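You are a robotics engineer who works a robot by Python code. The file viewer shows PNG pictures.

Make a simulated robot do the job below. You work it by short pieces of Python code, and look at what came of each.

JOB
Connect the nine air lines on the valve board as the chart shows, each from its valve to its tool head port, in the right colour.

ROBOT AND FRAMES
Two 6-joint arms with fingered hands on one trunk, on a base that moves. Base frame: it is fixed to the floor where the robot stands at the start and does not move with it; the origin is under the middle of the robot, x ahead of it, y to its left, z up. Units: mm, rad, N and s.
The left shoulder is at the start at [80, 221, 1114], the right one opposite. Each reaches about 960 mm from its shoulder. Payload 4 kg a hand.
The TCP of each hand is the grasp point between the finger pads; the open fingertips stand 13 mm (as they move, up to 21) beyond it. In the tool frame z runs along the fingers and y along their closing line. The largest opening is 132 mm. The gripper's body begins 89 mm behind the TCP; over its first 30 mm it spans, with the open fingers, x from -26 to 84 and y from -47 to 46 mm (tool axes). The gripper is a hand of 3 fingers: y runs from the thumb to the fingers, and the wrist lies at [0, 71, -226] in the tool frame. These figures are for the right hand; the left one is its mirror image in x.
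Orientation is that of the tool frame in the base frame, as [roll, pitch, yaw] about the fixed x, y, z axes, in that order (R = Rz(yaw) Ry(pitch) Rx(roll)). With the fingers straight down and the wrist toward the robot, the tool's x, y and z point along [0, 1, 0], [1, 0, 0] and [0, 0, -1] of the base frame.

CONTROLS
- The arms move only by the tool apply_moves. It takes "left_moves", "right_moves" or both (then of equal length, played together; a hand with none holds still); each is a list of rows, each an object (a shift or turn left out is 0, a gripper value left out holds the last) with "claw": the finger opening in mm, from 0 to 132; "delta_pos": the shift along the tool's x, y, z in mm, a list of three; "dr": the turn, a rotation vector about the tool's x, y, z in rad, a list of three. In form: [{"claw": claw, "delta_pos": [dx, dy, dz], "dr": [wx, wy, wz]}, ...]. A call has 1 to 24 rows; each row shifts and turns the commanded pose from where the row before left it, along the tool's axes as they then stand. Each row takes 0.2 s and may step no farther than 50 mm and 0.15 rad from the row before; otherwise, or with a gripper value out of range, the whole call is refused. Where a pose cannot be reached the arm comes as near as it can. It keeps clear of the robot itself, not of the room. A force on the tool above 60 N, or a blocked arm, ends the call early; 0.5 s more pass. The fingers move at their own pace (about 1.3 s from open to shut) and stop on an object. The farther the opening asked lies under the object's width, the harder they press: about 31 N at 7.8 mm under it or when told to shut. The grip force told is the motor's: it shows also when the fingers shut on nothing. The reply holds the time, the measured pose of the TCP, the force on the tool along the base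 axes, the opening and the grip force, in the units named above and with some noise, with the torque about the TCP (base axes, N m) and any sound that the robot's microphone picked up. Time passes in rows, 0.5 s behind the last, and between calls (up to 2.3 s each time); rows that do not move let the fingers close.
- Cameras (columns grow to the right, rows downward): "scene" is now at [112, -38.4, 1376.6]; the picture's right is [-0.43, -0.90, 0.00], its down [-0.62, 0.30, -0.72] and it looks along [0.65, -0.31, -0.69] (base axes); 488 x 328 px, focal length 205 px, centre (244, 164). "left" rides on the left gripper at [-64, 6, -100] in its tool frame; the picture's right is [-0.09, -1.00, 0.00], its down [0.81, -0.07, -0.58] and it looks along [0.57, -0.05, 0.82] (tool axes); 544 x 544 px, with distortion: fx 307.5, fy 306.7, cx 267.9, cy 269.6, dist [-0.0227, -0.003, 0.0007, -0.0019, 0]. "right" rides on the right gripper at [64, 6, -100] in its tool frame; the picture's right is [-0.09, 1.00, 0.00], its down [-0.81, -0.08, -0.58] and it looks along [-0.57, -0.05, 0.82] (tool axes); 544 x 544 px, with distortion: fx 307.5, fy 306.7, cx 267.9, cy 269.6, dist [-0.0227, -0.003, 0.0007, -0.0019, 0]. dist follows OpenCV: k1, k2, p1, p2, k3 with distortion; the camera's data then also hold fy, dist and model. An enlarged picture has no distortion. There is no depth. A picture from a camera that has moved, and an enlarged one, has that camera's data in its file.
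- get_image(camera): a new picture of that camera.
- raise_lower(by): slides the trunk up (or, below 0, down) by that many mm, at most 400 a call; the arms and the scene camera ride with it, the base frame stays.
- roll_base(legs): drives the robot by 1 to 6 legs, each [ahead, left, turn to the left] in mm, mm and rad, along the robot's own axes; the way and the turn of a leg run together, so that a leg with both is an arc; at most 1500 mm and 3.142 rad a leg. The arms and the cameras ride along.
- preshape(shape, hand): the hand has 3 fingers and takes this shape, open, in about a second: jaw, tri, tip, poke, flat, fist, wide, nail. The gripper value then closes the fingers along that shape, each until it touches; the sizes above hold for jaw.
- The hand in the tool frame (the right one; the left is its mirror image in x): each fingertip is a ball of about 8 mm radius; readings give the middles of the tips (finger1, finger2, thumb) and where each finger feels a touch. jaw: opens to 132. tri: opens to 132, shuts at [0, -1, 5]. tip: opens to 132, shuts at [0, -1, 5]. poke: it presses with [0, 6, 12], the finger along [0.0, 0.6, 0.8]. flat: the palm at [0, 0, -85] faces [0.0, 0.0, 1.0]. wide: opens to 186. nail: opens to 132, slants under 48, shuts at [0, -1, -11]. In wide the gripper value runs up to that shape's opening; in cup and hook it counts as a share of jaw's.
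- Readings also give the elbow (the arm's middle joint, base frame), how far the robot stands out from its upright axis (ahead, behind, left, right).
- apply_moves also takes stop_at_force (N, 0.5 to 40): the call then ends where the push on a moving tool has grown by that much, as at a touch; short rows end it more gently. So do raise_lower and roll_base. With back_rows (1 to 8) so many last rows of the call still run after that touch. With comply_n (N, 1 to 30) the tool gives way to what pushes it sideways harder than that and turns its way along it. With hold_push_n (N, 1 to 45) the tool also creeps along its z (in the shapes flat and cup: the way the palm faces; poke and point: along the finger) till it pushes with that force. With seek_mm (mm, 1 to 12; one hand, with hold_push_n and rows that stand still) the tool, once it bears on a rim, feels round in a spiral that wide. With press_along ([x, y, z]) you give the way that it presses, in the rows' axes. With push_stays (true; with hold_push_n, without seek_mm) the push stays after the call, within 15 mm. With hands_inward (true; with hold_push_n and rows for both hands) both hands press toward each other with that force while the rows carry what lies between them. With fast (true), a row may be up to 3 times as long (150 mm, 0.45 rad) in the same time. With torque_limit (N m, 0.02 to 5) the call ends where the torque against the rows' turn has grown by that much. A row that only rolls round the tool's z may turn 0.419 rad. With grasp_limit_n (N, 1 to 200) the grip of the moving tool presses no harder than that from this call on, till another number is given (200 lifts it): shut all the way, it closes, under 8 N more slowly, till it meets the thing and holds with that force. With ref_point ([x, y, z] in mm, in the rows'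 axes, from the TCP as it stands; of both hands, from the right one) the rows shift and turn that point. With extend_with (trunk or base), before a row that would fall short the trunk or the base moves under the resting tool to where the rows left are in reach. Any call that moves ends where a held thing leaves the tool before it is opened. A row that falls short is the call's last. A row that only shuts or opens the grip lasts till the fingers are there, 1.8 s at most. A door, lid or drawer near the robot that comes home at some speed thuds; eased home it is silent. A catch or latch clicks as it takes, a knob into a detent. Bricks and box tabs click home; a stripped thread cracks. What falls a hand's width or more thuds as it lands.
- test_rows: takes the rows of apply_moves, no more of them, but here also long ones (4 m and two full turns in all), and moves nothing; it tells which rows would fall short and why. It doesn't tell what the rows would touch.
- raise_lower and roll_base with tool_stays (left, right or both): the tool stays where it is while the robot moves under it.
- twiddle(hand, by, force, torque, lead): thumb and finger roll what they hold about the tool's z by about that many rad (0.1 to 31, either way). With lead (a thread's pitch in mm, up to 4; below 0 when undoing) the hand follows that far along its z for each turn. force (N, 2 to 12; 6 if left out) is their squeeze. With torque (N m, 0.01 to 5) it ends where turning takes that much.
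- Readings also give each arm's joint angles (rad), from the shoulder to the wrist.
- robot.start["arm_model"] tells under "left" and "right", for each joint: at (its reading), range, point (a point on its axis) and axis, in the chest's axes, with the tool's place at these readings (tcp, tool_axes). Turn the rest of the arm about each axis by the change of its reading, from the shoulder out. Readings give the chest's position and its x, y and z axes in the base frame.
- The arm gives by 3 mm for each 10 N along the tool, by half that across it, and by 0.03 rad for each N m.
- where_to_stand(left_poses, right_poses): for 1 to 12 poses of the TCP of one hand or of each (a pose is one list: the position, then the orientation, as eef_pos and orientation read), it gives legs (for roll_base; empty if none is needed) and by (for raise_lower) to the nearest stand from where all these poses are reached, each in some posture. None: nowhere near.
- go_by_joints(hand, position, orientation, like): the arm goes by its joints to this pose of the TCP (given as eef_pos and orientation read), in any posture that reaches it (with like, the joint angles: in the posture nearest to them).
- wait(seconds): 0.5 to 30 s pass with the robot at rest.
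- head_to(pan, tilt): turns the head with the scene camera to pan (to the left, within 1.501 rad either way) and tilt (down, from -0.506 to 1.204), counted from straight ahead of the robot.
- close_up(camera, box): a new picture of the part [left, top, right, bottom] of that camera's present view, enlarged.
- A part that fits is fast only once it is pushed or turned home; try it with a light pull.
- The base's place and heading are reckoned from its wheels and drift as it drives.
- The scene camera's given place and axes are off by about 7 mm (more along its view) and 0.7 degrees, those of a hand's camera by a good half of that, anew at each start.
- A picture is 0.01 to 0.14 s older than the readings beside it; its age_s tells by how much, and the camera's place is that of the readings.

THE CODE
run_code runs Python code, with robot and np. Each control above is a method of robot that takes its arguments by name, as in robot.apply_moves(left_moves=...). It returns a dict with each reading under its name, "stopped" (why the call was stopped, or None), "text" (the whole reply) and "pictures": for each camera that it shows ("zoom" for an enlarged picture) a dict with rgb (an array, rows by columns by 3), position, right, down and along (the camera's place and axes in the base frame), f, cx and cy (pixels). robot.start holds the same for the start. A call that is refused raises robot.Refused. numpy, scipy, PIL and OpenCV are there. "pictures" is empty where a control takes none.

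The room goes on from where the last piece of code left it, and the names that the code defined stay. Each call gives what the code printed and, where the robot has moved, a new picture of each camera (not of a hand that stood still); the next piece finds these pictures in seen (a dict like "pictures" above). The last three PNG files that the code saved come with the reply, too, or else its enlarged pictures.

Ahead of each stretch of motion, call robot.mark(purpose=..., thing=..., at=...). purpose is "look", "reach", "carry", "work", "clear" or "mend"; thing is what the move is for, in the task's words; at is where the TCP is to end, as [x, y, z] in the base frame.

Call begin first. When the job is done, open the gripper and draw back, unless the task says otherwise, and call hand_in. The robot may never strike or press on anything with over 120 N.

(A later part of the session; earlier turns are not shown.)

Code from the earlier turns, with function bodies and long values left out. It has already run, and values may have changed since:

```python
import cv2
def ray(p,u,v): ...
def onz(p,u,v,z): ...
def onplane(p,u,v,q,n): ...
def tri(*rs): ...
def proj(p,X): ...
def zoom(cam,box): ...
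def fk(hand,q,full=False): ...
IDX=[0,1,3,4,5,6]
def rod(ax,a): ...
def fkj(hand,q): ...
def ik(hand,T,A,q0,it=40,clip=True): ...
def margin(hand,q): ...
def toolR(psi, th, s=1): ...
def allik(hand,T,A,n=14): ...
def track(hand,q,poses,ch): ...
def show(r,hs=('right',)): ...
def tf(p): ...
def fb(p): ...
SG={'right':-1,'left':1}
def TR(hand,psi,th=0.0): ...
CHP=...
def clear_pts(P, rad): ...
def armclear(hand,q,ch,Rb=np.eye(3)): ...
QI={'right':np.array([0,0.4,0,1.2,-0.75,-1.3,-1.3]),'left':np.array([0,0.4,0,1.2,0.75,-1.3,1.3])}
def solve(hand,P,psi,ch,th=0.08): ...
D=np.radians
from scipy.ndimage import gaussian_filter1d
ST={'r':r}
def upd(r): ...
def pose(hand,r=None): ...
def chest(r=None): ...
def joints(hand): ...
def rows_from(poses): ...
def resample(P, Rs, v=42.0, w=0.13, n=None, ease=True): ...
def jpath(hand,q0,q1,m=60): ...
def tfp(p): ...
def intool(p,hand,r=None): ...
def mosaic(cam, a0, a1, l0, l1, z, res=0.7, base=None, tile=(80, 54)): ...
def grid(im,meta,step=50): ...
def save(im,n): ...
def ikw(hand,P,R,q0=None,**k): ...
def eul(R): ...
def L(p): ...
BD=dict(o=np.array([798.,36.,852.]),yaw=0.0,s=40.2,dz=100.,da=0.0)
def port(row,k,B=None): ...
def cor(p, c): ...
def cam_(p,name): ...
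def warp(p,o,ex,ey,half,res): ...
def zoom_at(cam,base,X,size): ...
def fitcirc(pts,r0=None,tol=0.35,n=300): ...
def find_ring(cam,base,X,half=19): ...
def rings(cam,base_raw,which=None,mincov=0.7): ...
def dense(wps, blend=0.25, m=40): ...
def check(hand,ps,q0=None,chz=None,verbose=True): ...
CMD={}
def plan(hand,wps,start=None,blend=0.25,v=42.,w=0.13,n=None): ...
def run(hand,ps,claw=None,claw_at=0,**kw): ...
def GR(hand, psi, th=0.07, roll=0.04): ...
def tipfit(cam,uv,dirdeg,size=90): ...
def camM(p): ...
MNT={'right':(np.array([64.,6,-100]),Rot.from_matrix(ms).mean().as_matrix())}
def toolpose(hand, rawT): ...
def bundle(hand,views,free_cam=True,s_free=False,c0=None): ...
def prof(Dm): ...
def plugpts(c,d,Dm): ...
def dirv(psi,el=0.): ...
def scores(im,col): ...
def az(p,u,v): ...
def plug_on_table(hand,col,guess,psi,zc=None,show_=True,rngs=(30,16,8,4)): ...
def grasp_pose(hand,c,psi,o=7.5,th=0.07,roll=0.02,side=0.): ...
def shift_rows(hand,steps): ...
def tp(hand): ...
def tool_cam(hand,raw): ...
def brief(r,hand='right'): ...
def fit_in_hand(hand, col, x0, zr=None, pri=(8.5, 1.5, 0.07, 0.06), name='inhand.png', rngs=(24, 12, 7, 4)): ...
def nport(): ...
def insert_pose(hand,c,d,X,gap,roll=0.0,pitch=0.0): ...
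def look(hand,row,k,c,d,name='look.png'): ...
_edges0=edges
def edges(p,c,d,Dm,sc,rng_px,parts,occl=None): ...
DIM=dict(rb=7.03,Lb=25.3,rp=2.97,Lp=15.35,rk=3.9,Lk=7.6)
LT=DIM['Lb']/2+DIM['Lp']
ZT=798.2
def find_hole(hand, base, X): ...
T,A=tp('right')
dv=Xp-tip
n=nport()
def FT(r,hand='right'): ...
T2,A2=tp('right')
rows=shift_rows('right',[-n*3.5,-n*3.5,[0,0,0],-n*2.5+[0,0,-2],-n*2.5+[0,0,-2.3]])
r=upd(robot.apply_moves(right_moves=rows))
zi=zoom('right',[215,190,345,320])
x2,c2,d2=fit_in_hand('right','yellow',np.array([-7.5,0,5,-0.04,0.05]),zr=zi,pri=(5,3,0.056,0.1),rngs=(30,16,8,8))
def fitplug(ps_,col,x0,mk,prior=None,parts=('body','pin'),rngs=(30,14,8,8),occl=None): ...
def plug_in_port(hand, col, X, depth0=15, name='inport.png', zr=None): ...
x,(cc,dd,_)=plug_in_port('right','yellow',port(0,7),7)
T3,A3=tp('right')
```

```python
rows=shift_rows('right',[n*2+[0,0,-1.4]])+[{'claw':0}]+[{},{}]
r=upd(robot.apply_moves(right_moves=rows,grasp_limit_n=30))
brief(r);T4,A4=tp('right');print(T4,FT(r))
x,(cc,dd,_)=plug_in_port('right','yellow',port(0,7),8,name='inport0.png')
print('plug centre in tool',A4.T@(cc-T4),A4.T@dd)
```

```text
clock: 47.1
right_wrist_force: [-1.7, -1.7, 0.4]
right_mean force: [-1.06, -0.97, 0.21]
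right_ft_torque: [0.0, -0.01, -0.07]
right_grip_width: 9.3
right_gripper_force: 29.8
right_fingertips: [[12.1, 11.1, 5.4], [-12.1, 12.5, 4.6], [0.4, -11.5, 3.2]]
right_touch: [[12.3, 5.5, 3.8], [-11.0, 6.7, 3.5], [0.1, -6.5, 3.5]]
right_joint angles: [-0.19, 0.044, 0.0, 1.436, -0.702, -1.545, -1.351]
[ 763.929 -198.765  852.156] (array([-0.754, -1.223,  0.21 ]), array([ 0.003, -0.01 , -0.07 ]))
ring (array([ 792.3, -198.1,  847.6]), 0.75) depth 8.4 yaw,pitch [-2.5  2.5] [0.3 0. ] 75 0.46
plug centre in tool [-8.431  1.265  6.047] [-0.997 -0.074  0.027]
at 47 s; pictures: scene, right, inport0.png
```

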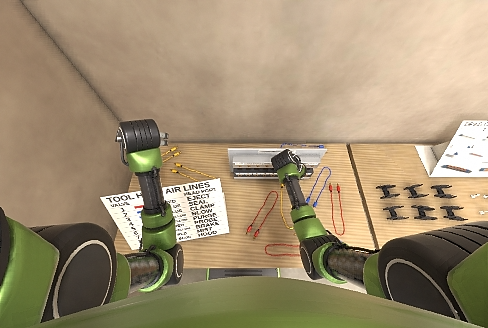

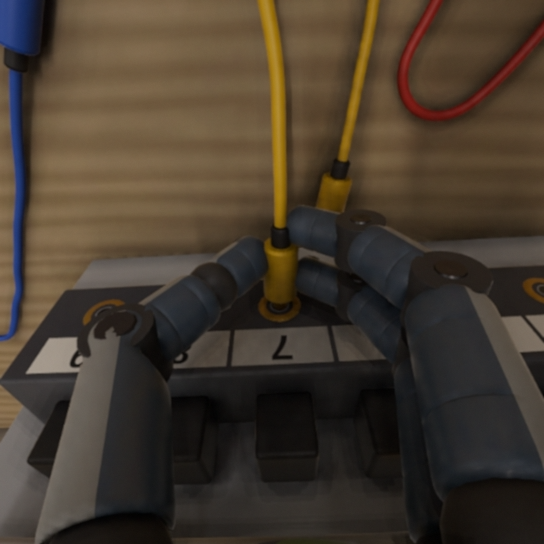

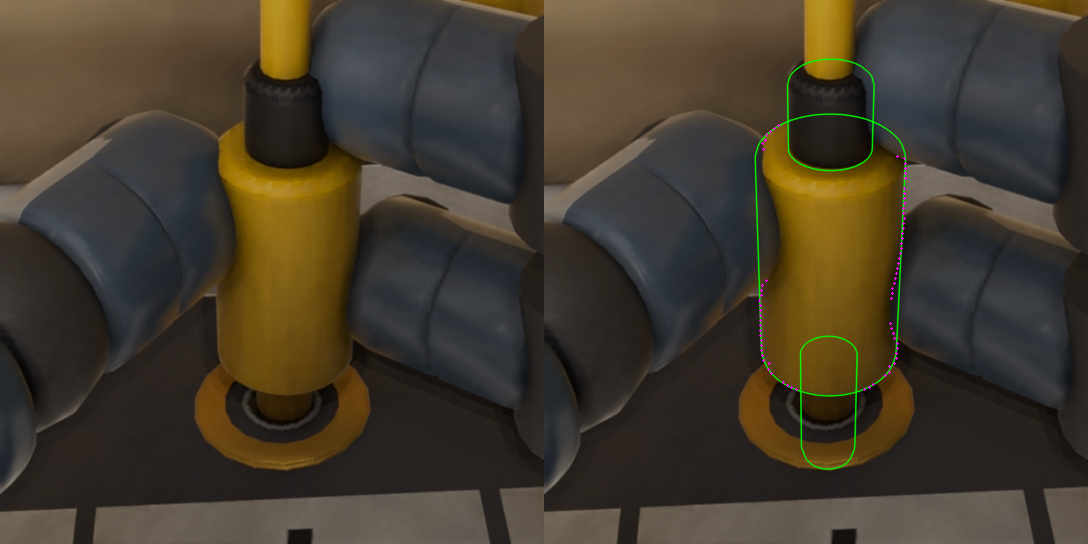

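```python
robot.mark(purpose='work',thing='yellow air line into valve 7',at=L(T4+n*7))
rows=shift_rows('right',[n*1.5+[0,-1.0,0.3]]+[n*2]*5+[[0,0,0]]*2)
r=upd(robot.apply_moves(right_moves=rows,stop_at_force=22))
brief(r);T5,A5=tp('right');print(T5,FT(r))
x,(cc,dd,_)=plug_in_port('right','yellow',port(0,7),12)
print('plug centre in tool',A5.T@(cc-T5),A5.T@dd)
```

```text
clock: 48.9
right_wrist_force: [-9.5, 2.4, 0.7]
right_mean force: [-9.95, 1.34, 0.01]
right_ft_torque: [0.0, -0.02, 0.03]
right_grip_width: 9.5
right_gripper_force: 30.4
right_fingertips: [[12.1, 11.1, 5.4], [-12.1, 12.9, 5.1], [0.4, -11.5, 3.2]]
right_touch: [[12.3, 5.9, 4.2], [-10.3, 7.9, 4.0], [0.0, -5.2, 2.9]]
right_joint angles: [-0.182, 0.07, 0.0, 1.403, -0.702, -1.539, -1.36]
heard: snap
[ 771.271 -199.431  851.907] (array([-9.937, -1.432,  0.01 ]), array([ 0.005, -0.019,  0.03 ]))
ring (array([ 792.3, -197.9,  847.6]), 0.69) depth 19.1 yaw,pitch [-2.4  6. ] [0. 0.] 74 2.22
plug centre in tool [-11.858   1.341   6.02 ] [-0.997 -0.073 -0.04 ]
at 49 s; pictures: scene, right, inport.png
```

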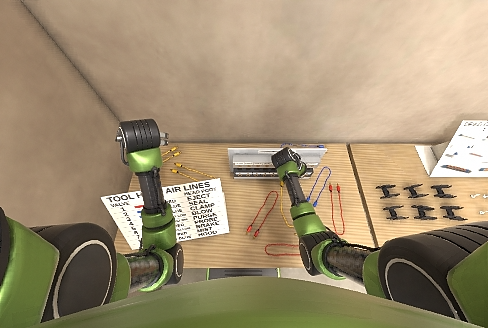

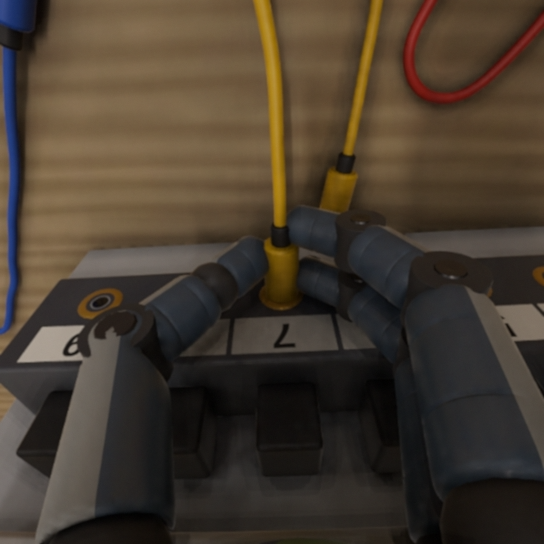

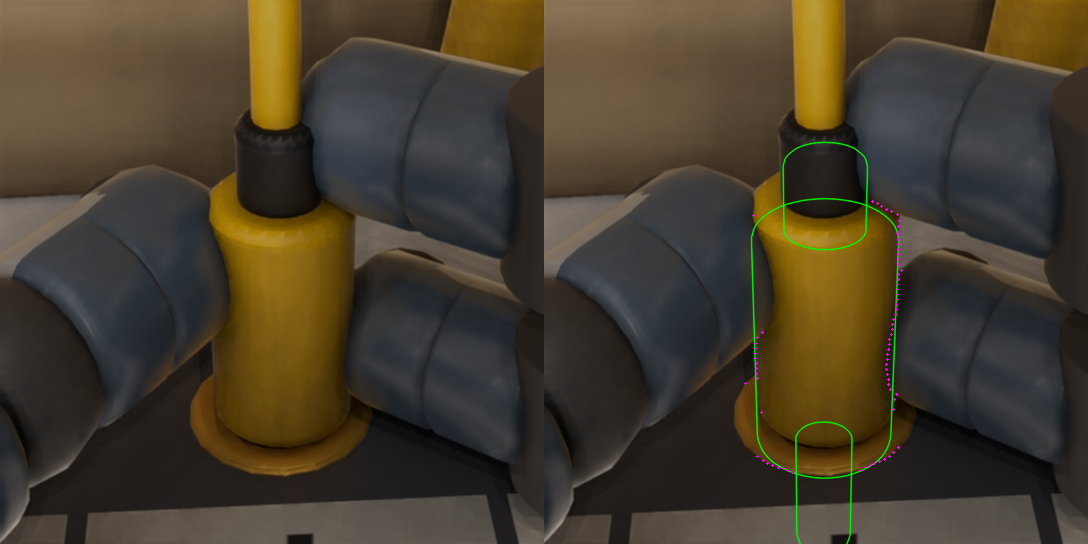

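```python
rows=shift_rows('right',[-n*2.2,-n*2.2,-n*1.8,[0,0,0],[0,0,0],[0,0,0]])
r=upd(robot.apply_moves(right_moves=rows))
brief(r);T6,A6=tp('right');print(T6,FT(r))
zi=zoom('right',[215,210,345,340])
```

```text
clock: 50.2
right_wrist_force: [-0.8, -1.5, -0.3]
right_mean force: [-0.53, -3.07, 0.18]
right_ft_torque: [-0.02, 0.01, -0.06]
right_grip_width: 9.5
right_gripper_force: 30.0
right_fingertips: [[12.1, 11.1, 5.4], [-12.1, 12.0, 5.5], [0.4, -11.5, 3.2]]
right_touch: [[11.7, 5.8, 4.1], [-11.3, 7.2, 4.2], [-0.2, -5.9, 3.3]]
right_joint angles: [-0.185, 0.059, 0.0, 1.419, -0.703, -1.539, -1.353]
[ 771.698 -199.087  849.895] (array([ 0.33 , -3.098,  0.18 ]), array([-0.022,  0.004, -0.06 ]))
at 50 s; pictures: scene, 188_zoom.png
```

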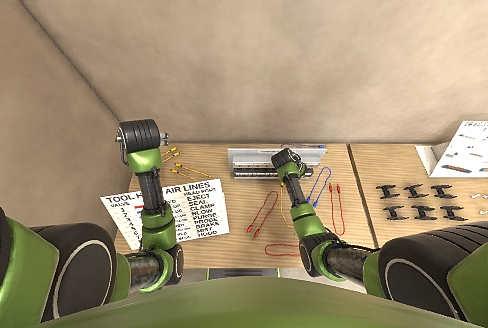

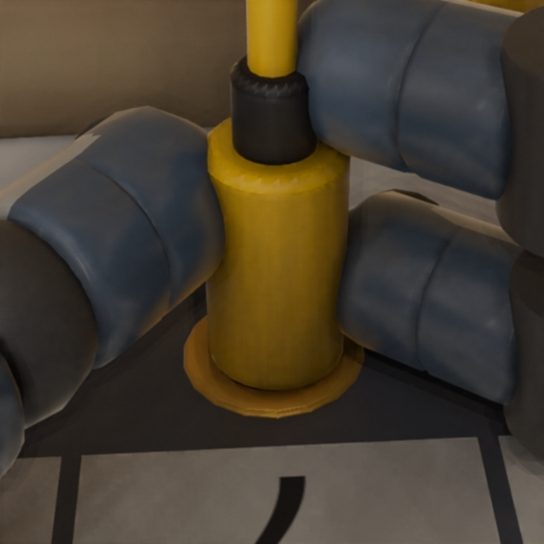

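```python
rows=shift_rows('right',[-n*2.5+[0,-0.8,0],[0,0,0],[0,0,0],[0,0,0]])
r=upd(robot.apply_moves(right_moves=rows))
brief(r);T6,A6=tp('right');print(T6,FT(r))
zi=zoom('right',[215,210,345,340])
```

```text
clock: 51.1
right_wrist_force: [5.0, -2.4, 0.5]
right_mean force: [4.35, -3.56, 0.11]
right_ft_torque: [-0.04, 0.04, -0.02]
right_grip_width: 9.4
right_gripper_force: 30.1
right_fingertips: [[12.1, 11.1, 5.4], [-11.4, 12.4, 5.3], [0.4, -11.5, 3.2]]
right_touch: [[12.0, 5.6, 2.8], [-11.5, 7.6, 4.0], [-0.3, -4.4, 3.2]]
right_joint angles: [-0.185, 0.054, 0.0, 1.428, -0.702, -1.539, -1.354]
[ 770.719 -199.115  852.464] (array([ 5.158, -2.235,  0.11 ]), array([-0.049,  0.028, -0.02 ]))
at 51 s; pictures: scene, 192_zoom.png
```

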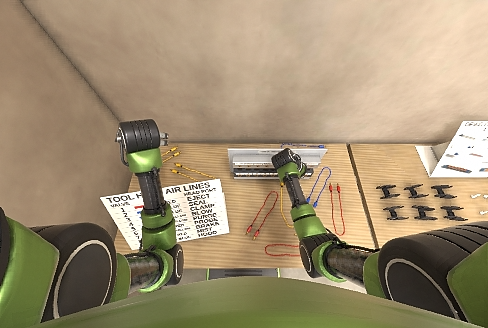

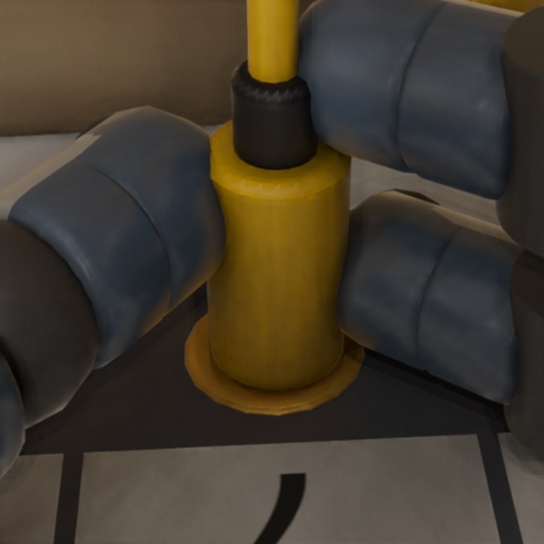

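```python
robot.mark(purpose='clear',thing='yellow air line in valve 7',at=L([715,-255,930]))
r=upd(robot.apply_moves(right_moves=[{'claw':22}]))
T,A=tp('right');print(T,pose('right')[0]);T=np.array([767.5,-200.,851.8]);CMD['right']=(T,pose('right')[1])
wps=[(T+[-4,0,24],CMD['right'][1]),([725,-235,905],TR('right',D(-25),0.07)),([690,-275,915],TR('right',D(-60),0.05))]
ps=plan('right',wps);check('right',ps)
ps2=plan('right',wps+[([690,-285,900],TR('right',D(-120),0.0)),([690,-290,880],TR('right',D(-211),0.035))]);o=check('right',ps2);print(o[3][:,IDX].round(2))
```

```text
[ 770.864 -198.957  852.777] [ 770.24  -198.114  853.8  ]
rows 11 margin -0.18 err 0.0 {'wall': 210, 'board': -5, 'chart': 198, 'table': 160} maxstep 0.09 end [ 0.07  0.01  1.66 -0.5  -2.19 -0.76]
rows 31 margin -0.31 err 0.0 {'wall': 205, 'board': -5, 'chart': 198, 'table': 160} maxstep 0.14 end [ 0.47 -0.12  1.69  0.7  -1.55  1.65]
[[-0.18  0.05  1.42 -0.7  -1.54 -1.35]
 [-0.18  0.04  1.49 -0.7  -1.59 -1.37]
 [-0.17  0.02  1.55 -0.7  -1.68 -1.33]
 [-0.14  0.01  1.58 -0.69 -1.76 -1.27]
 [-0.12  0.01  1.61 -0.67 -1.85 -1.2 ]
 [-0.09  0.    1.64 -0.66 -1.92 -1.13]
 [-0.06  0.    1.64 -0.63 -1.99 -1.06]
 [-0.03  0.01  1.65 -0.6  -2.05 -0.98]
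 [ 0.01  0.01  1.65 -0.57 -2.11 -0.9 ]
 [ 0.05  0.01  1.65 -0.53 -2.16 -0.81]
 [ 0.08  0.02  1.64 -0.47 -2.21 -0.71]
 [ 0.11  0.03  1.62 -0.4  -2.25 -0.59]
 [ 0.14  0.05  1.6  -0.33 -2.28 -0.47]
 [ 0.16  0.06  1.59 -0.24 -2.3  -0.34]
 [ 0.19  0.06  1.57 -0.15 -2.32 -0.2 ]
 [ 0.22  0.07  1.56 -0.06 -2.32 -0.06]
 [ 0.25  0.07  1.55  0.04 -2.32  0.07]
 [ 0.27  0.07  1.55  0.13 -2.31  0.21]
 [ 0.3   0.07  1.54  0.22 -2.29  0.34]
 [ 0.32  0.07  1.54  0.3  -2.26  0.47]
 [ 0.34  0.06  1.55  0.37 -2.22  0.6 ]
 [ 0.36  0.05  1.55  0.44 -2.18  0.72]
 [ 0.38  0.04  1.56  0.49 -2.13  0.84]
 [ 0.4   0.02  1.57  0.55 -2.07  0.95]
 [ 0.42  0.01  1.59  0.59 -2.01  1.05]
 [ 0.43 -0.01  1.6   0.62 -1.95  1.16]
 [ 0.44 -0.03  1.62  0.65 -1.88  1.25]
 [ 0.46 -0.05  1.63  0.68 -1.81  1.35]
 [ 0.46 -0.07  1.65  0.69 -1.73  1.44]
 [ 0.47 -0.09  1.67  0.7  -1.65  1.53]
 [ 0.47 -0.11  1.68  0.7  -1.59  1.61]
 [ 0.47 -0.12  1.69  0.7  -1.55  1.65]]
at 53 s; pictures: scene, right
```

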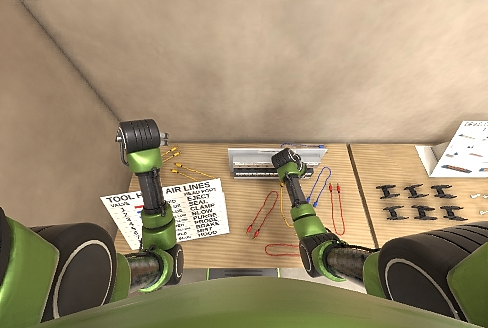

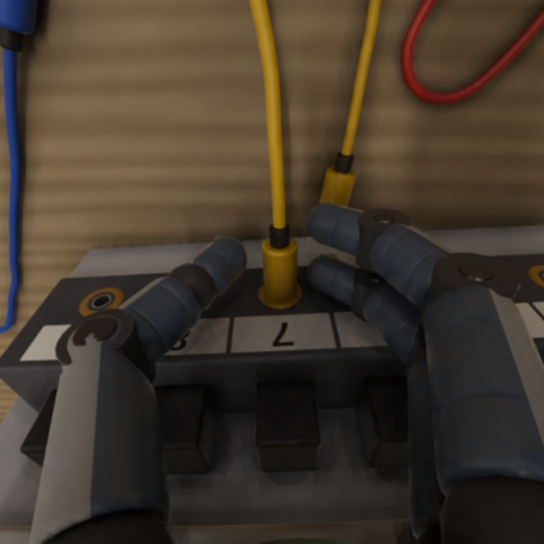

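```python
def handpts(hand):
    s=-SG[hand];P=[];rad=[]
    for x in(-12,12):
        P+=[(x,20,5),(x,35,-13),(x,48,-47)];rad+=[8,9,12]
    P+=[(0,-21,4),(0,-33,-13),(0,-48,-47)];rad+=[9,10,12]
    for x in(-22,80):
        for y in((-43,42) if x<0 else(-15,25)):
            for z in(-93,-125):P.append((s*x,y,z));rad.append(4)
    return np.array(P,float),np.array(rad,float)
def handclear(hand,ps):
    P,rad=handpts(hand);cl={}
    for p,R in ps:
        X=p+P@R.T
        d=dict(table=(X[:,2]-rad).min()-ZT,wall=np.minimum(1010-X[:,0]-rad,610-X[:,1]-rad).min(),chart=(np.linalg.norm(X[:,None]-CHP[None],axis=2).min(1)-rad).min())
        f0=BD['o'][0];y0=BD['o'][1];b=[]
        for lo,hi in(([f0+1,y0-349,700],[f0+50,y0+29,983]),([f0+38,y0-372,700],[f0+110,y0+52,1025])):
            b.append((np.linalg.norm(np.maximum(np.maximum(np.array(lo)-X,X-np.array(hi)),0),axis=1)-rad).min())
        d['board']=min(b)
        for k,v in d.items():cl[k]=min(cl.get(k,1e9),round(float(v)))
    return cl
def ikpsi(hand,P,R,psi,chz=0):
    # branch found by turning from the insertion attitude through psi (unwrapped)
    ch,Rb=chest();ch=ch+[0,0,chz];T=Rb.T@(np.array(P,float)-ch)
    q,e=ik(hand,T,Rb.T@TR(hand,0,0.1),QI[hand],clip=False)
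    for p in np.linspace(0,psi,max(2,int(abs(psi)/0.3)+2))[1:]:
        q,e=ik(hand,T,Rb.T@TR(hand,p,0.1),q,it=20,clip=False)
    return ik(hand,T,Rb.T@R,q,clip=False)
def jplan(hand,wps,blend=10,v=42.,w=0.135,start=None,q0=None):
    # wps: (P,R) reached by continuity, (P,R,psi) by heading, or a joint vector
    ch,Rb=chest();s0=start or CMD.get(hand) or pose(hand)
    q,e=ik(hand,Rb.T@(s0[0]-ch),Rb.T@s0[1],joints(hand) if q0 is None else q0,clip=False);Q=[q]
    for w_ in wps:
        if isinstance(w_,np.ndarray):q=w_
        elif len(w_)==3:q,e=ikpsi(hand,*w_)
        else:q,e=ik(hand,Rb.T@(np.array(w_[0],float)-ch),Rb.T@w_[1],q,clip=False)
        if e>2e-3:print('IK error',e,w_[0])
        Q.append(q)
    X=[]
    for a,b in zip(Q[:-1],Q[1:]):
        ta,tb=fkj(hand,a)[0],fkj(hand,b)[0];n=max(4,int(max(np.linalg.norm(ta-tb)/2.5,np.abs(a-b).max()/0.012)))
        X+=[a+(b-a)*u for u in np.linspace(0,1,n,endpoint=False)]
    X=np.array(X+[Q[-1]])
    if len(Q)>2 and blend:
        k=min(len(X)-1,4*blend);Y=np.concatenate([2*X[0]-X[k:0:-1],X,2*X[-1]-X[-2:-k-2:-1]]);X2=gaussian_filter1d(Y,blend*0.6,axis=0,mode='nearest')[k:k+len(X)];X2[0],X2[-1]=X[0],X[-1];X=X2
    F=[fkj(hand,q)[:2] for q in X]
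    ps=resample([Rb@f[0]+ch for f in F],[Rb@f[1] for f in F],v,w);ps[0]=s0
    if not isinstance(wps[-1],np.ndarray): ps[-1]=(np.array(wps[-1][0],float),wps[-1][1])
    cl={}
    for q in X[::8]:
        for k,v_ in armclear(hand,q,ch,Rb).items():cl[k]=min(cl.get(k,1e9),round(float(v_)))
    print('rows',len(ps)-1,'margin',round(min(margin(hand,q) for q in X),2),'arm',cl,'hand',handclear(hand,ps[1:]),'end q',X[-1][IDX].round(2))
    ST['qend']=X[-1]
    return ps
def grasp_pose(hand,c,psi,o=7.5,th=0.035,roll=0.0,side=0.):
    R=GR(hand,psi,th,roll);p=c-dirv(psi)*o-R@np.array([0,-0.3+side,5.]);p[2]=814.6
    return p,R
psiB=D(148.8-360);pg,Rg=grasp_pose('right',np.array([681.6,-285.4,805]),psiB)
T=CMD['right'][0]
ps=jplan('right',[(T+[-6,0,30],CMD['right'][1]),([680,-245,915],TR('right',D(-12),0.07)),(pg+[-15,-10,95],Rg,psiB),(pg+[0,0,45],Rg)])
for p,R in ps[::2]:print(p,R[:,2])
```

```text
rows 33 margin 0.22 arm {'wall': 210, 'board': -5, 'chart': 198, 'table': 160} hand {'table': 48, 'wall': 226, 'chart': 269, 'board': 6} end q [ 0.47 -0.11  1.63  0.7  -1.51  1.61]
[ 767.5 -200.   851.8] [ 0.071  0.001 -0.997]
[ 742.334 -212.794  888.441] [ 0.071 -0.003 -0.997]
[ 686.822 -242.943  912.45 ] [ 0.098  0.001 -0.995]
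[ 702.518 -242.707  910.121] [ 0.232  0.045 -0.972]
[ 719.584 -245.849  909.531] [ 0.355  0.055 -0.933]
[ 733.683 -253.331  910.79 ] [ 0.457  0.029 -0.889]
[ 743.912 -264.36   912.714] [ 0.529 -0.024 -0.848]
[ 749.681 -277.741  914.333] [ 0.569 -0.096 -0.817]
[ 750.769 -292.017  914.965] [ 0.573 -0.174 -0.801]
[ 747.337 -305.625  914.271] [ 0.544 -0.248 -0.802]
[ 739.917 -317.05   912.273] [ 0.485 -0.305 -0.82 ]
[ 729.36  -324.977  909.35 ] [ 0.403 -0.335 -0.852]
[ 716.758 -328.423  906.201] [ 0.305 -0.33  -0.893]
[ 703.349 -326.841  903.784] [ 0.202 -0.286 -0.937]
[ 690.392 -320.192  903.229] [ 0.103 -0.201 -0.974]
[ 679.105 -308.945  905.604] [ 0.016 -0.079 -0.997]
[ 684.136 -292.936  875.357] [-0.029  0.019 -0.999]
at 53 s; pictures: none, as the robot has not moved
```

```python
def jplan(hand,wps,blend=10,v=42.,w=0.135,start=None,q0=None,quiet=False):
    ch,Rb=chest();s0=start or CMD.get(hand) or pose(hand)
    q,e=ik(hand,Rb.T@(s0[0]-ch),Rb.T@s0[1],joints(hand) if q0 is None else q0,clip=False);Q=[q]
    for w_ in wps:
        e=0
        if isinstance(w_,np.ndarray):q=w_
        elif len(w_)==3:q,e=ikpsi(hand,*w_)
        else:q,e=ik(hand,Rb.T@(np.array(w_[0],float)-ch),Rb.T@w_[1],q,clip=False)
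        if e>2e-3:print('IK error',e,w_[0])
        Q.append(q)
    Z=[np.r_[q,fkj(hand,q)[0]] for q in Q];X=[]
    for a,b in zip(Z[:-1],Z[1:]):
        n=max(4,int(max(np.linalg.norm(a[7:]-b[7:])/2.5,np.abs(a[:7]-b[:7]).max()/0.012)))
        X+=[a+(b-a)*u for u in np.linspace(0,1,n,endpoint=False)]
    X=np.array(X+[Z[-1]])
    if len(Q)>2 and blend:
        k=min(len(X)-1,4*blend);Y=np.concatenate([2*X[0]-X[k:0:-1],X,2*X[-1]-X[-2:-k-2:-1]]);X2=gaussian_filter1d(Y,blend*0.6,axis=0,mode='nearest')[k:k+len(X)];X2[0],X2[-1]=X[0],X[-1];X=X2
    QQ=[];we=0;dq=np.zeros(3)
    for x in X:
        q=x[:7].copy();q[[0,1,3]]+=dq
        for _ in range(6):
            t,a,J,_p=fkj(hand,q);e=(x[7:]-t)/300
            if np.linalg.norm(e)<2e-4:break
            J3=J[:3,:3];q[[0,1,3]]+=J3.T@np.linalg.solve(J3@J3.T+1e-4*np.eye(3),e)
        we=max(we,np.linalg.norm(e)*300);dq=(q-x[:7])[[0,1,3]];QQ.append(q)
    F=[fkj(hand,q)[:2] for q in QQ]
    ps=resample([Rb@f[0]+ch for f in F],[Rb@f[1] for f in F],v,w);ps[0]=s0
    if not isinstance(wps[-1],np.ndarray): ps[-1]=(np.array(wps[-1][0],float),wps[-1][1])
    cl={}
    for q in QQ[::8]:
        for k,v_ in armclear(hand,q,ch,Rb).items():cl[k]=min(cl.get(k,1e9),round(float(v_)))
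    ST['info']=dict(margin=min(margin(hand,q) for q in QQ),err=we,arm=cl,hand=handclear(hand,ps[1:]),q=QQ[-1],QQ=np.array(QQ))
    if not quiet:print('rows',len(ps)-1,'margin',round(ST['info']['margin'],2),'err',round(we,1),'arm',cl,'hand',ST['info']['hand'],'end q',QQ[-1][IDX].round(2))
    return ps
def test(hand,ps):
    rows=rows_from(ps)
    if len(rows)>24:
        idx=np.unique(np.round(np.linspace(0,len(ps)-1,25)).astype(int));rows=rows_from([ps[i] for i in idx])
    t=robot.test_rows(**{hand+'_moves':rows})['text'].split('\n')[0];print(t);return t.startswith('every')
ps=jplan('right',[(T+[-10,0,32],CMD['right'][1]),(pg+[0,0,80],Rg,psiB),(pg+[0,0,45],Rg)])
for p,R in ps[::3]:print(p,R[:,2])
if test('right',ps) and ST['info']['margin']>0.03:
    robot.mark(purpose='reach',thing='blue air line, first plug',at=L(pg))
    r=run('right',ps,claw=24,claw_at=6);brief(r)
    c1,psi1=plug_on_table('right','blue',(681.6,-285.4),psiB);print(tp('right')[0],CMD['right'][0])
```

```text
rows 32 margin 0.39 err 0.0 arm {'wall': 210, 'board': -5, 'chart': 198, 'table': 160} hand {'table': 48, 'wall': 227, 'chart': 244, 'board': 8} end q [ 0.47 -0.11  1.63  0.7  -1.51  1.61]
[ 767.5 -200.   851.8] [ 0.071  0.001 -0.997]
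[ 753.487 -205.115  884.396] [ 0.189  0.07  -0.979]
[ 746.506 -214.107  885.512] [ 0.37   0.12  -0.921]
[ 739.255 -223.461  886.638] [ 0.512  0.091 -0.854]
[ 731.809 -233.064  887.794] [ 0.596  0.003 -0.803]
[ 724.282 -242.773  888.964] [ 0.611 -0.112 -0.783]
[ 716.816 -252.402  890.123] [ 0.557 -0.219 -0.801]
[ 709.551 -261.774  891.252] [ 0.446 -0.284 -0.849]
[ 702.57  -270.78   892.337] [ 0.298 -0.281 -0.912]
[ 695.903 -279.379  893.373] [ 0.14  -0.197 -0.97 ]
[ 689.562 -287.557  892.665] [ 0.    -0.035 -0.999]
every row is in reach
clock: 60.5
right_wrist_force: [0.1, -0.8, 0.6]
right_ft_torque: [0.02, 0.02, -0.04]
right_grip_width: 22.6
right_gripper_force: 0.0
right_fingertips: [[12.0, 19.3, 5.4], [-11.4, 20.9, 5.6], [-0.3, -20.7, 5.4]]
right_joint angles: [0.473, -0.113, 0.0, 1.632, 0.696, -1.513, 1.62]
plug [ 679.424 -286.275] -210.7 84 0.78
[ 687.113 -290.143  860.06 ] [ 688.009 -289.632  859.6  ]
at 61 s; pictures: scene, right, plug.png
```

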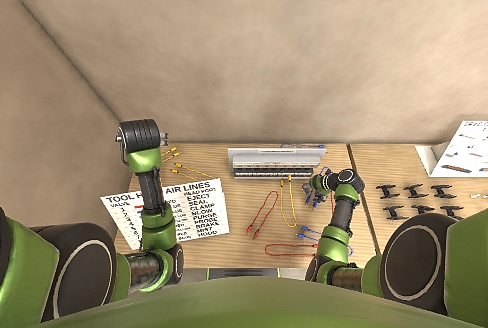

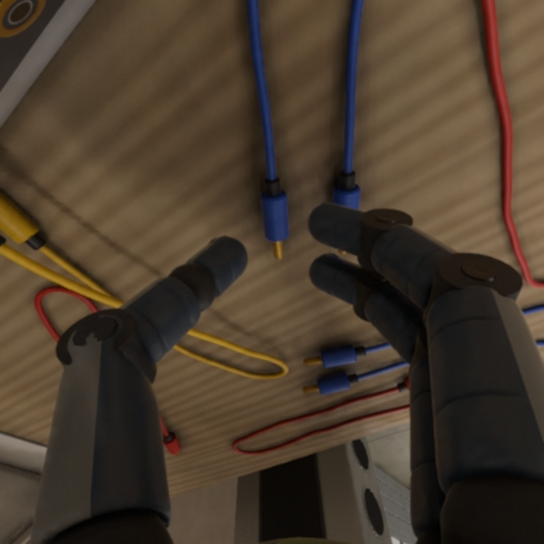

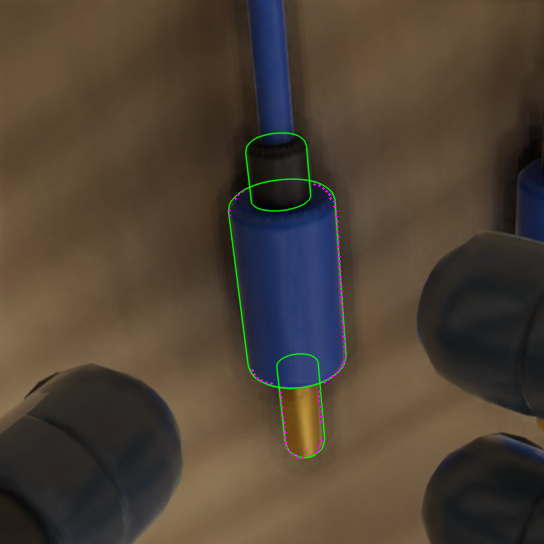

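```python
def camc(hand,raw):
    q,_,_=tool_cam(hand,raw);T,A=CMD[hand];p=dict(q);p['position']=T+A@q['position']
    for k in('right','down','along'):p[k]=A@q[k]
    return p
def zoomc(hand,X,size):
    base=camc(hand,robot.get_image(camera=hand)['pictures'][hand]);return camc(hand,zoom_at(hand,base,X,size))
ZC={'right':803.8,'left':804.5}
def plug_on_table(hand,col,guess,psi,name='plug.png',rngs=(30,16,8,8)):
    zc=ZC[hand];X=np.array([guess[0],guess[1],zc]);dd=np.linalg.norm(X-CMD[hand][0]-CMD[hand][1]@MNT[hand][0])
    p=zoomc(hand,X,max(90,75*307/dd))
    m=(scores(p['rgb'],col)['body']>0.6).astype(np.uint8);kk=int(8.5*p['f']/dd)|1
    m=cv2.morphologyEx(m,cv2.MORPH_OPEN,cv2.getStructuringElement(cv2.MORPH_ELLIPSE,(kk,kk)))
    n,lab,st,ce=cv2.connectedComponentsWithStats(m);u=proj(p,X)[0]
    if n>1:
        i=1+np.argmin(np.linalg.norm(ce[1:]-u,axis=1));X=onz(p,*ce[i],zc)
    x,inf=fitplug([p],col,[X[0],X[1],psi],lambda x:(np.array([x[0],x[1],zc]),dirv(x[2]),DIM),rngs=rngs)
    save(inf['ims'][0],name);print('plug',x[:2],round(np.degrees(x[2]),1),inf['n'],inf['med'])
    return np.array([x[0],x[1],zc]),x[2]
def grasp_pose(hand,c,psi,o=8.0,th=0.035,roll=0.0,side=0.):
    R=GR(hand,psi,th,roll);p=c-dirv(psi)*o-R@np.array([0,-0.3+side,10.5]);p[2]=814.6
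    return p,R
c1,psi1=plug_on_table('right','blue',c1,psi1)
pg,Rg=grasp_pose('right',c1,psi1,side=0.5)
ps=plan('right',[(pg+[0,0,16],Rg),(pg+[0,0,2],Rg)],v=18,blend=0.08)
r=run('right',ps)
r=upd(robot.apply_moves(right_moves=[{}]*4,hold_push_n=6));brief(r);print(tp('right')[0],pg)
za=zoom('right',[215,190,345,320]);xa,_,_=fit_in_hand('right','blue',[-8,0,11,0,0.035],zr=za,pri=(11,4,0.035,0.02),name='inhand0.png',rngs=(24,12,8,8))
```

```text
plug [ 680.429 -285.441] -210.7 121 0.57
clock: 63.1
right_wrist_force: [-1.6, 0.9, 7.6]
right_mean force: [-0.37, 0.59, 4.36]
right_ft_torque: [-0.03, 0.0, 0.03]
right_grip_width: 24.4
right_gripper_force: 0.0
right_fingertips: [[12.0, 19.3, 5.4], [-11.4, 20.9, 5.6], [-0.7, -21.1, 3.9]]
right_touch: [[15.9, 19.4, 15.2], [-10.4, 34.0, 2.4], [5.0, -22.6, 13.4]]
right_joint angles: [0.475, -0.086, 0.0, 1.463, 0.71, -1.407, 1.517]
[ 687.496 -289.464  814.028] [ 687.726 -289.539  814.6  ]
in hand [-8.637  0.775 10.436] yaw -0.0 el 1.8 tip [-36.623   0.77   11.318] 96 0.69
at 63 s; pictures: scene, right, plug.png, inhand0.png
```

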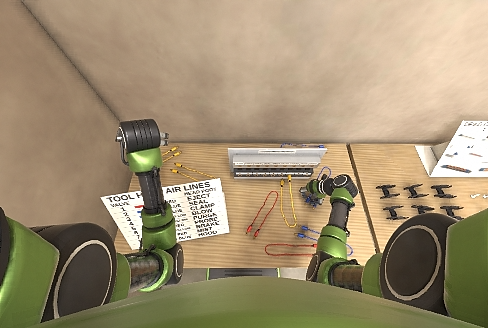

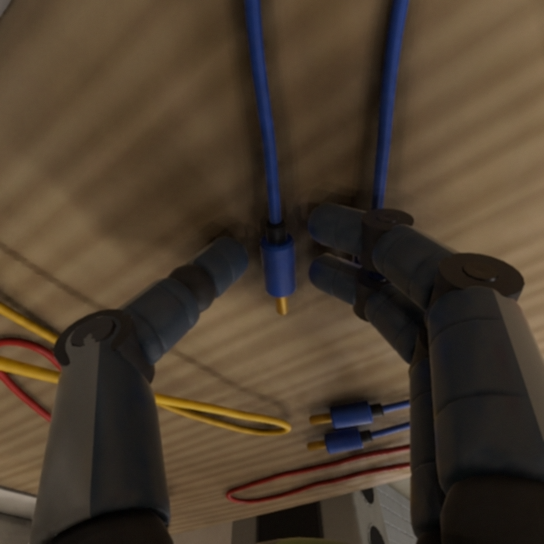

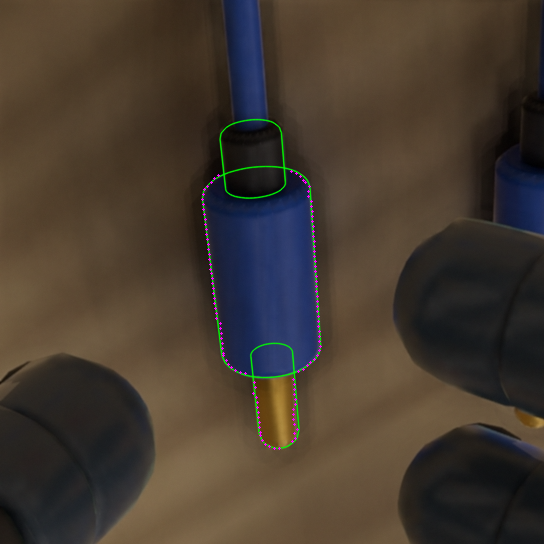

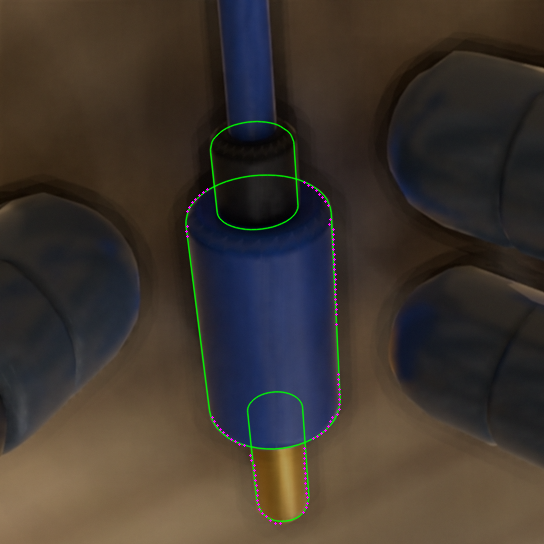

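```python
r=upd(robot.apply_moves(right_moves=[{'claw':0},{},{}],grasp_limit_n=30,hold_push_n=4));brief(r);T,A=tp('right');print(T)
xa,_,_=fit_in_hand('right','blue',xa,pri=(10,3,0.035,0.03),name='inhand0.png',rngs=(24,12,8,8))
robot.mark(purpose='carry',thing='blue air line to valve 9',at=L(port(0,9)-[21,0,-6]))
CMD['right']=(np.r_[pg[:2],812.],Rg)
ps=plan('right',[(pg+[0,0,30],Rg)],v=14);r=run('right',ps);brief(r)
xh,ch_,dh=fit_in_hand('right','blue',xa,pri=(xa[2],2,0.035,0.03),rngs=(24,12,8,8))
```

```text
clock: 64.4
right_wrist_force: [-1.1, 0.3, 4.5]
right_mean force: [-0.02, 0.61, 4.49]
right_ft_torque: [-0.06, -0.06, 0.01]
right_grip_width: 9.5
right_gripper_force: 21.4
right_fingertips: [[12.1, 10.3, 4.5], [-12.6, 11.5, 4.6], [-0.2, -15.4, 4.5]]
right_touch: [[14.5, 7.1, 11.5], [-11.4, 4.6, 7.0], [3.6, -12.8, 10.9]]
right_joint angles: [0.475, -0.087, 0.0, 1.466, 0.71, -1.408, 1.517]
[ 686.873 -290.136  814.553]
in hand [-9.057 -0.646  9.999] yaw -2.3 el 1.2 tip [-37.028  -1.787  10.602] 83 1.01
STOPPED stopped in row 4 (right hand): the held thing left the tool; the commanded pose is now the measured one
clock: 65.6
right_wrist_force: [0.1, -0.2, 0.9]
right_ft_torque: [0.03, 0.01, 0.0]
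right_grip_width: 0.0
right_gripper_force: 19.6
right_fingertips: [[12.0, 4.4, 5.9], [-12.2, 3.4, 5.4], [0.8, -4.0, 3.1]]
right_joint angles: [0.475, -0.098, 0.0, 1.527, 0.703, -1.45, 1.552]
stopped in row 4 (right hand): the held thing left the tool; the commanded pose is now the measured one
in hand [-9.057 -0.646  9.999] yaw -2.3 el 2.0 tip [-37.017  -1.787  10.979] 0 0.0
at 66 s; pictures: scene, right, inhand0.png, inhand.png
```

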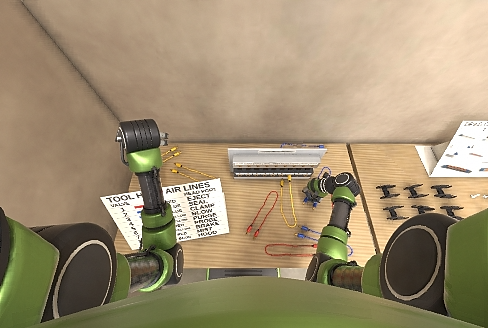

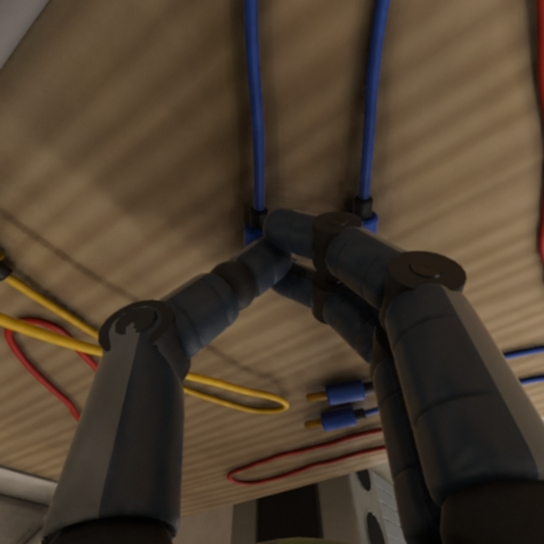

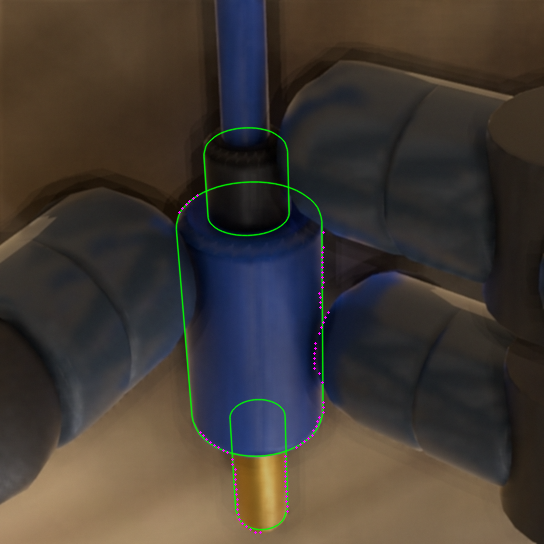

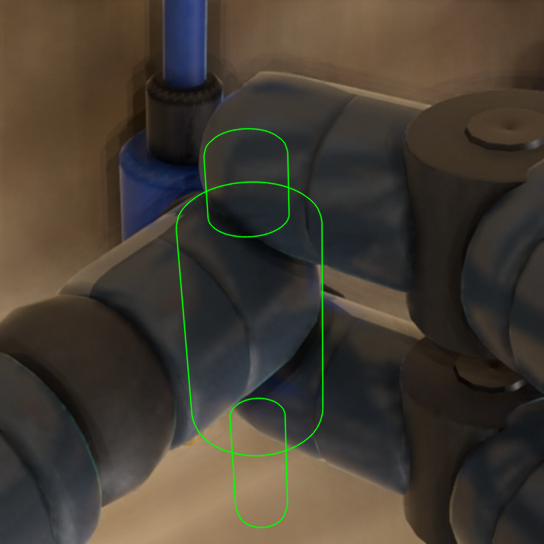

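```python
robot.mark(purpose='mend',thing='blue air line, first plug (slipped out)',at=L(pg))
r=upd(robot.apply_moves(right_moves=[{'claw':24}]))
p_,R_=pose('right');T,A=tp('right');print(p_,T)
CMD['right']=((p_+T)/2,R_)
c1,psi1=plug_on_table('right','blue',c1+[1,3,0],psi1)
```

```text
[ 686.771 -289.213  830.8  ] [ 687.03  -290.745  830.483]
plug [ 681.012 -277.973] -211.4 50 2.32
at 67 s; pictures: scene, right, plug.png
```

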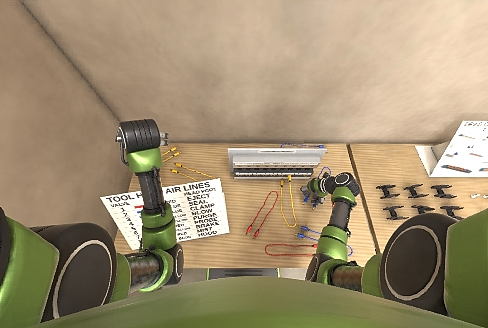

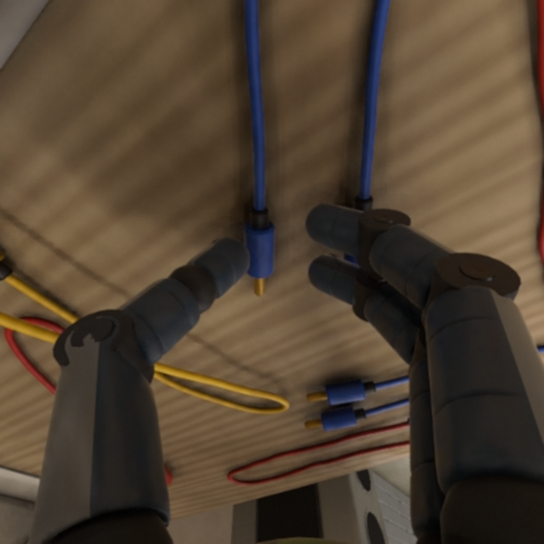

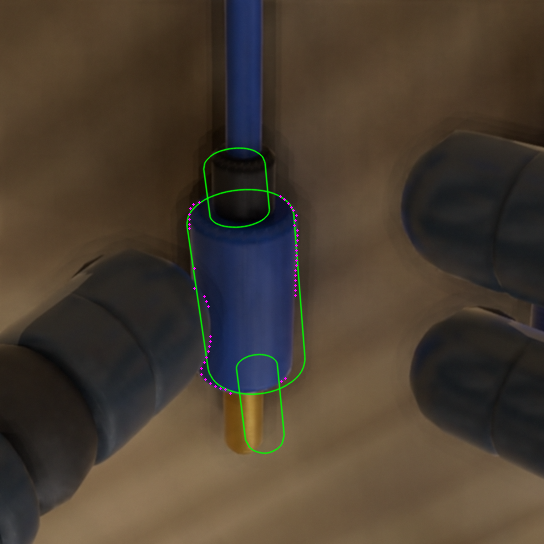

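```python
def inliers(p,col,c,d,sc=None,occl=None,parts=('body','pin')):
    sc=sc or scores(p['rgb'],col);E,h_=edges(p,c,d,DIM,sc,8,parts,occl);X=plugpts(c,d,DIM);q={k:proj(p,X[k]) for k in parts}
    return sum(abs((q[k]@n).max()-n@e)<1.8 for k,e,n in E)
def plug_on_table(hand,col,guess,psi,name='plug.png',dps=(0,-0.12,0.12,-0.25,0.25)):
    zc=ZC[hand];X=np.array([guess[0],guess[1],zc]);dd=np.linalg.norm(X-CMD[hand][0]-CMD[hand][1]@MNT[hand][0])
    p=zoomc(hand,X,max(90,75*307/dd))
    m=(scores(p['rgb'],col)['body']>0.6).astype(np.uint8);kk=int(8.5*p['f']/dd)|1
    m=cv2.morphologyEx(m,cv2.MORPH_OPEN,cv2.getStructuringElement(cv2.MORPH_ELLIPSE,(kk,kk)))
    n,lab,st,ce=cv2.connectedComponentsWithStats(m);u=proj(p,X)[0]
    if n>1:
        i=1+np.argmin(np.linalg.norm(ce[1:]-u,axis=1));X=onz(p,*ce[i],zc)
    best=None
    for dp in dps:
        x,inf=fitplug([p],col,[X[0],X[1],psi+dp],lambda x:(np.array([x[0],x[1],zc]),dirv(x[2]),DIM),rngs=(30,16,8,8))
        k=inliers(p,col,np.array([x[0],x[1],zc]),dirv(x[2]))
        if best is None or k>best[0]:best=(k,x,inf)
        if k>0.8*inf['n'] and k>85:break
    k,x,inf=best
    save(inf['ims'][0],name);print('plug',x[:2],round(np.degrees(x[2]),1),'inl',k,'of',inf['n'],inf['med'])
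    ST['inl']=k
    return np.array([x[0],x[1],zc]),x[2]
c1,psi1=plug_on_table('right','blue',c1,psi1)
def pick(hand,col,c,psi,o=4.5,side=0.,force=11,lift=30):
    pg,Rg=grasp_pose(hand,c,psi,o=o,roll=0.015,side=side)
    z0=CMD[hand][0][2]-pg[2]
    ps=plan(hand,([(pg+[0,0,16],Rg)] if z0>20 else [(pg+[0,0,z0-2],Rg)])+[(pg+[0,0,2],Rg)],v=18,blend=0.08)
    r=run(hand,ps)
    if r['stopped']:return None
    r=upd(robot.apply_moves(**{hand+'_moves':[{}]*3},hold_push_n=2));print('down',r[hand+'_eef_pos'][2],r.get(hand+'_touch'),FT(r,hand)[0])
    r=upd(robot.apply_moves(**{hand+'_moves':[{'claw':0}]},grasp_limit_n=force));print('shut',r[hand+'_grip_width'],r[hand+'_gripper_force'],r[hand+'_fingertips'],r.get(hand+'_touch'))
    CMD[hand]=(np.r_[pg[:2],814.2],Rg)
    xa,_,_=fit_in_hand(hand,col,[SG[hand]*(o+0.4),0,10.6,0,0.035],pri=(10.6,1.0,0.035,0.02),name='inhand0.png',rngs=(24,12,8,8))
    ps=plan(hand,[(pg+[0,0,lift],Rg)],v=12);r=run(hand,ps)
    print('lifted',r[hand+'_grip_width'],r[hand+'_gripper_force'],r[hand+'_fingertips'],r.get(hand+'_touch'))
    if r['stopped']:return None
    return fit_in_hand(hand,col,xa,pri=(xa[2],1.5,0.035,0.03),rngs=(24,12,8,8))
if ST['inl']>60:
    H_=pick('right','blue',c1,psi1)
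```

```text
plug [ 681.631 -277.508] -216.7 inl 76 of 88 0.85
down 816.7 None [ 0.044 -0.227  0.02 ]
shut 10.5 10.8 [[12.1, 12.2, 4.9], [-11.8, 10.9, 5.3], [0.3, -12.3, 3.2]] [[8.1, 7.6, 6.4], [-11.6, 5.7, 5.6], [-1.1, -5.9, 5.0]]
in hand [-4.82   0.274 10.357] yaw -6.4 el 1.2 tip [-32.637  -2.862  10.946] 64 0.74
lifted 10.0 10.9 [[12.2, 11.3, 4.6], [-11.8, 10.9, 5.3], [-0.1, -12.0, 3.0]] [[7.8, 6.9, 5.6], [-11.2, 4.8, 6.0], [-0.8, -6.0, 5.1]]
in hand [-5.53  -0.127 11.428] yaw -6.6 el 0.6 tip [-33.346  -3.322  11.729] 62 0.62
at 72 s; pictures: scene, right, plug.png, inhand0.png, inhand.png
```

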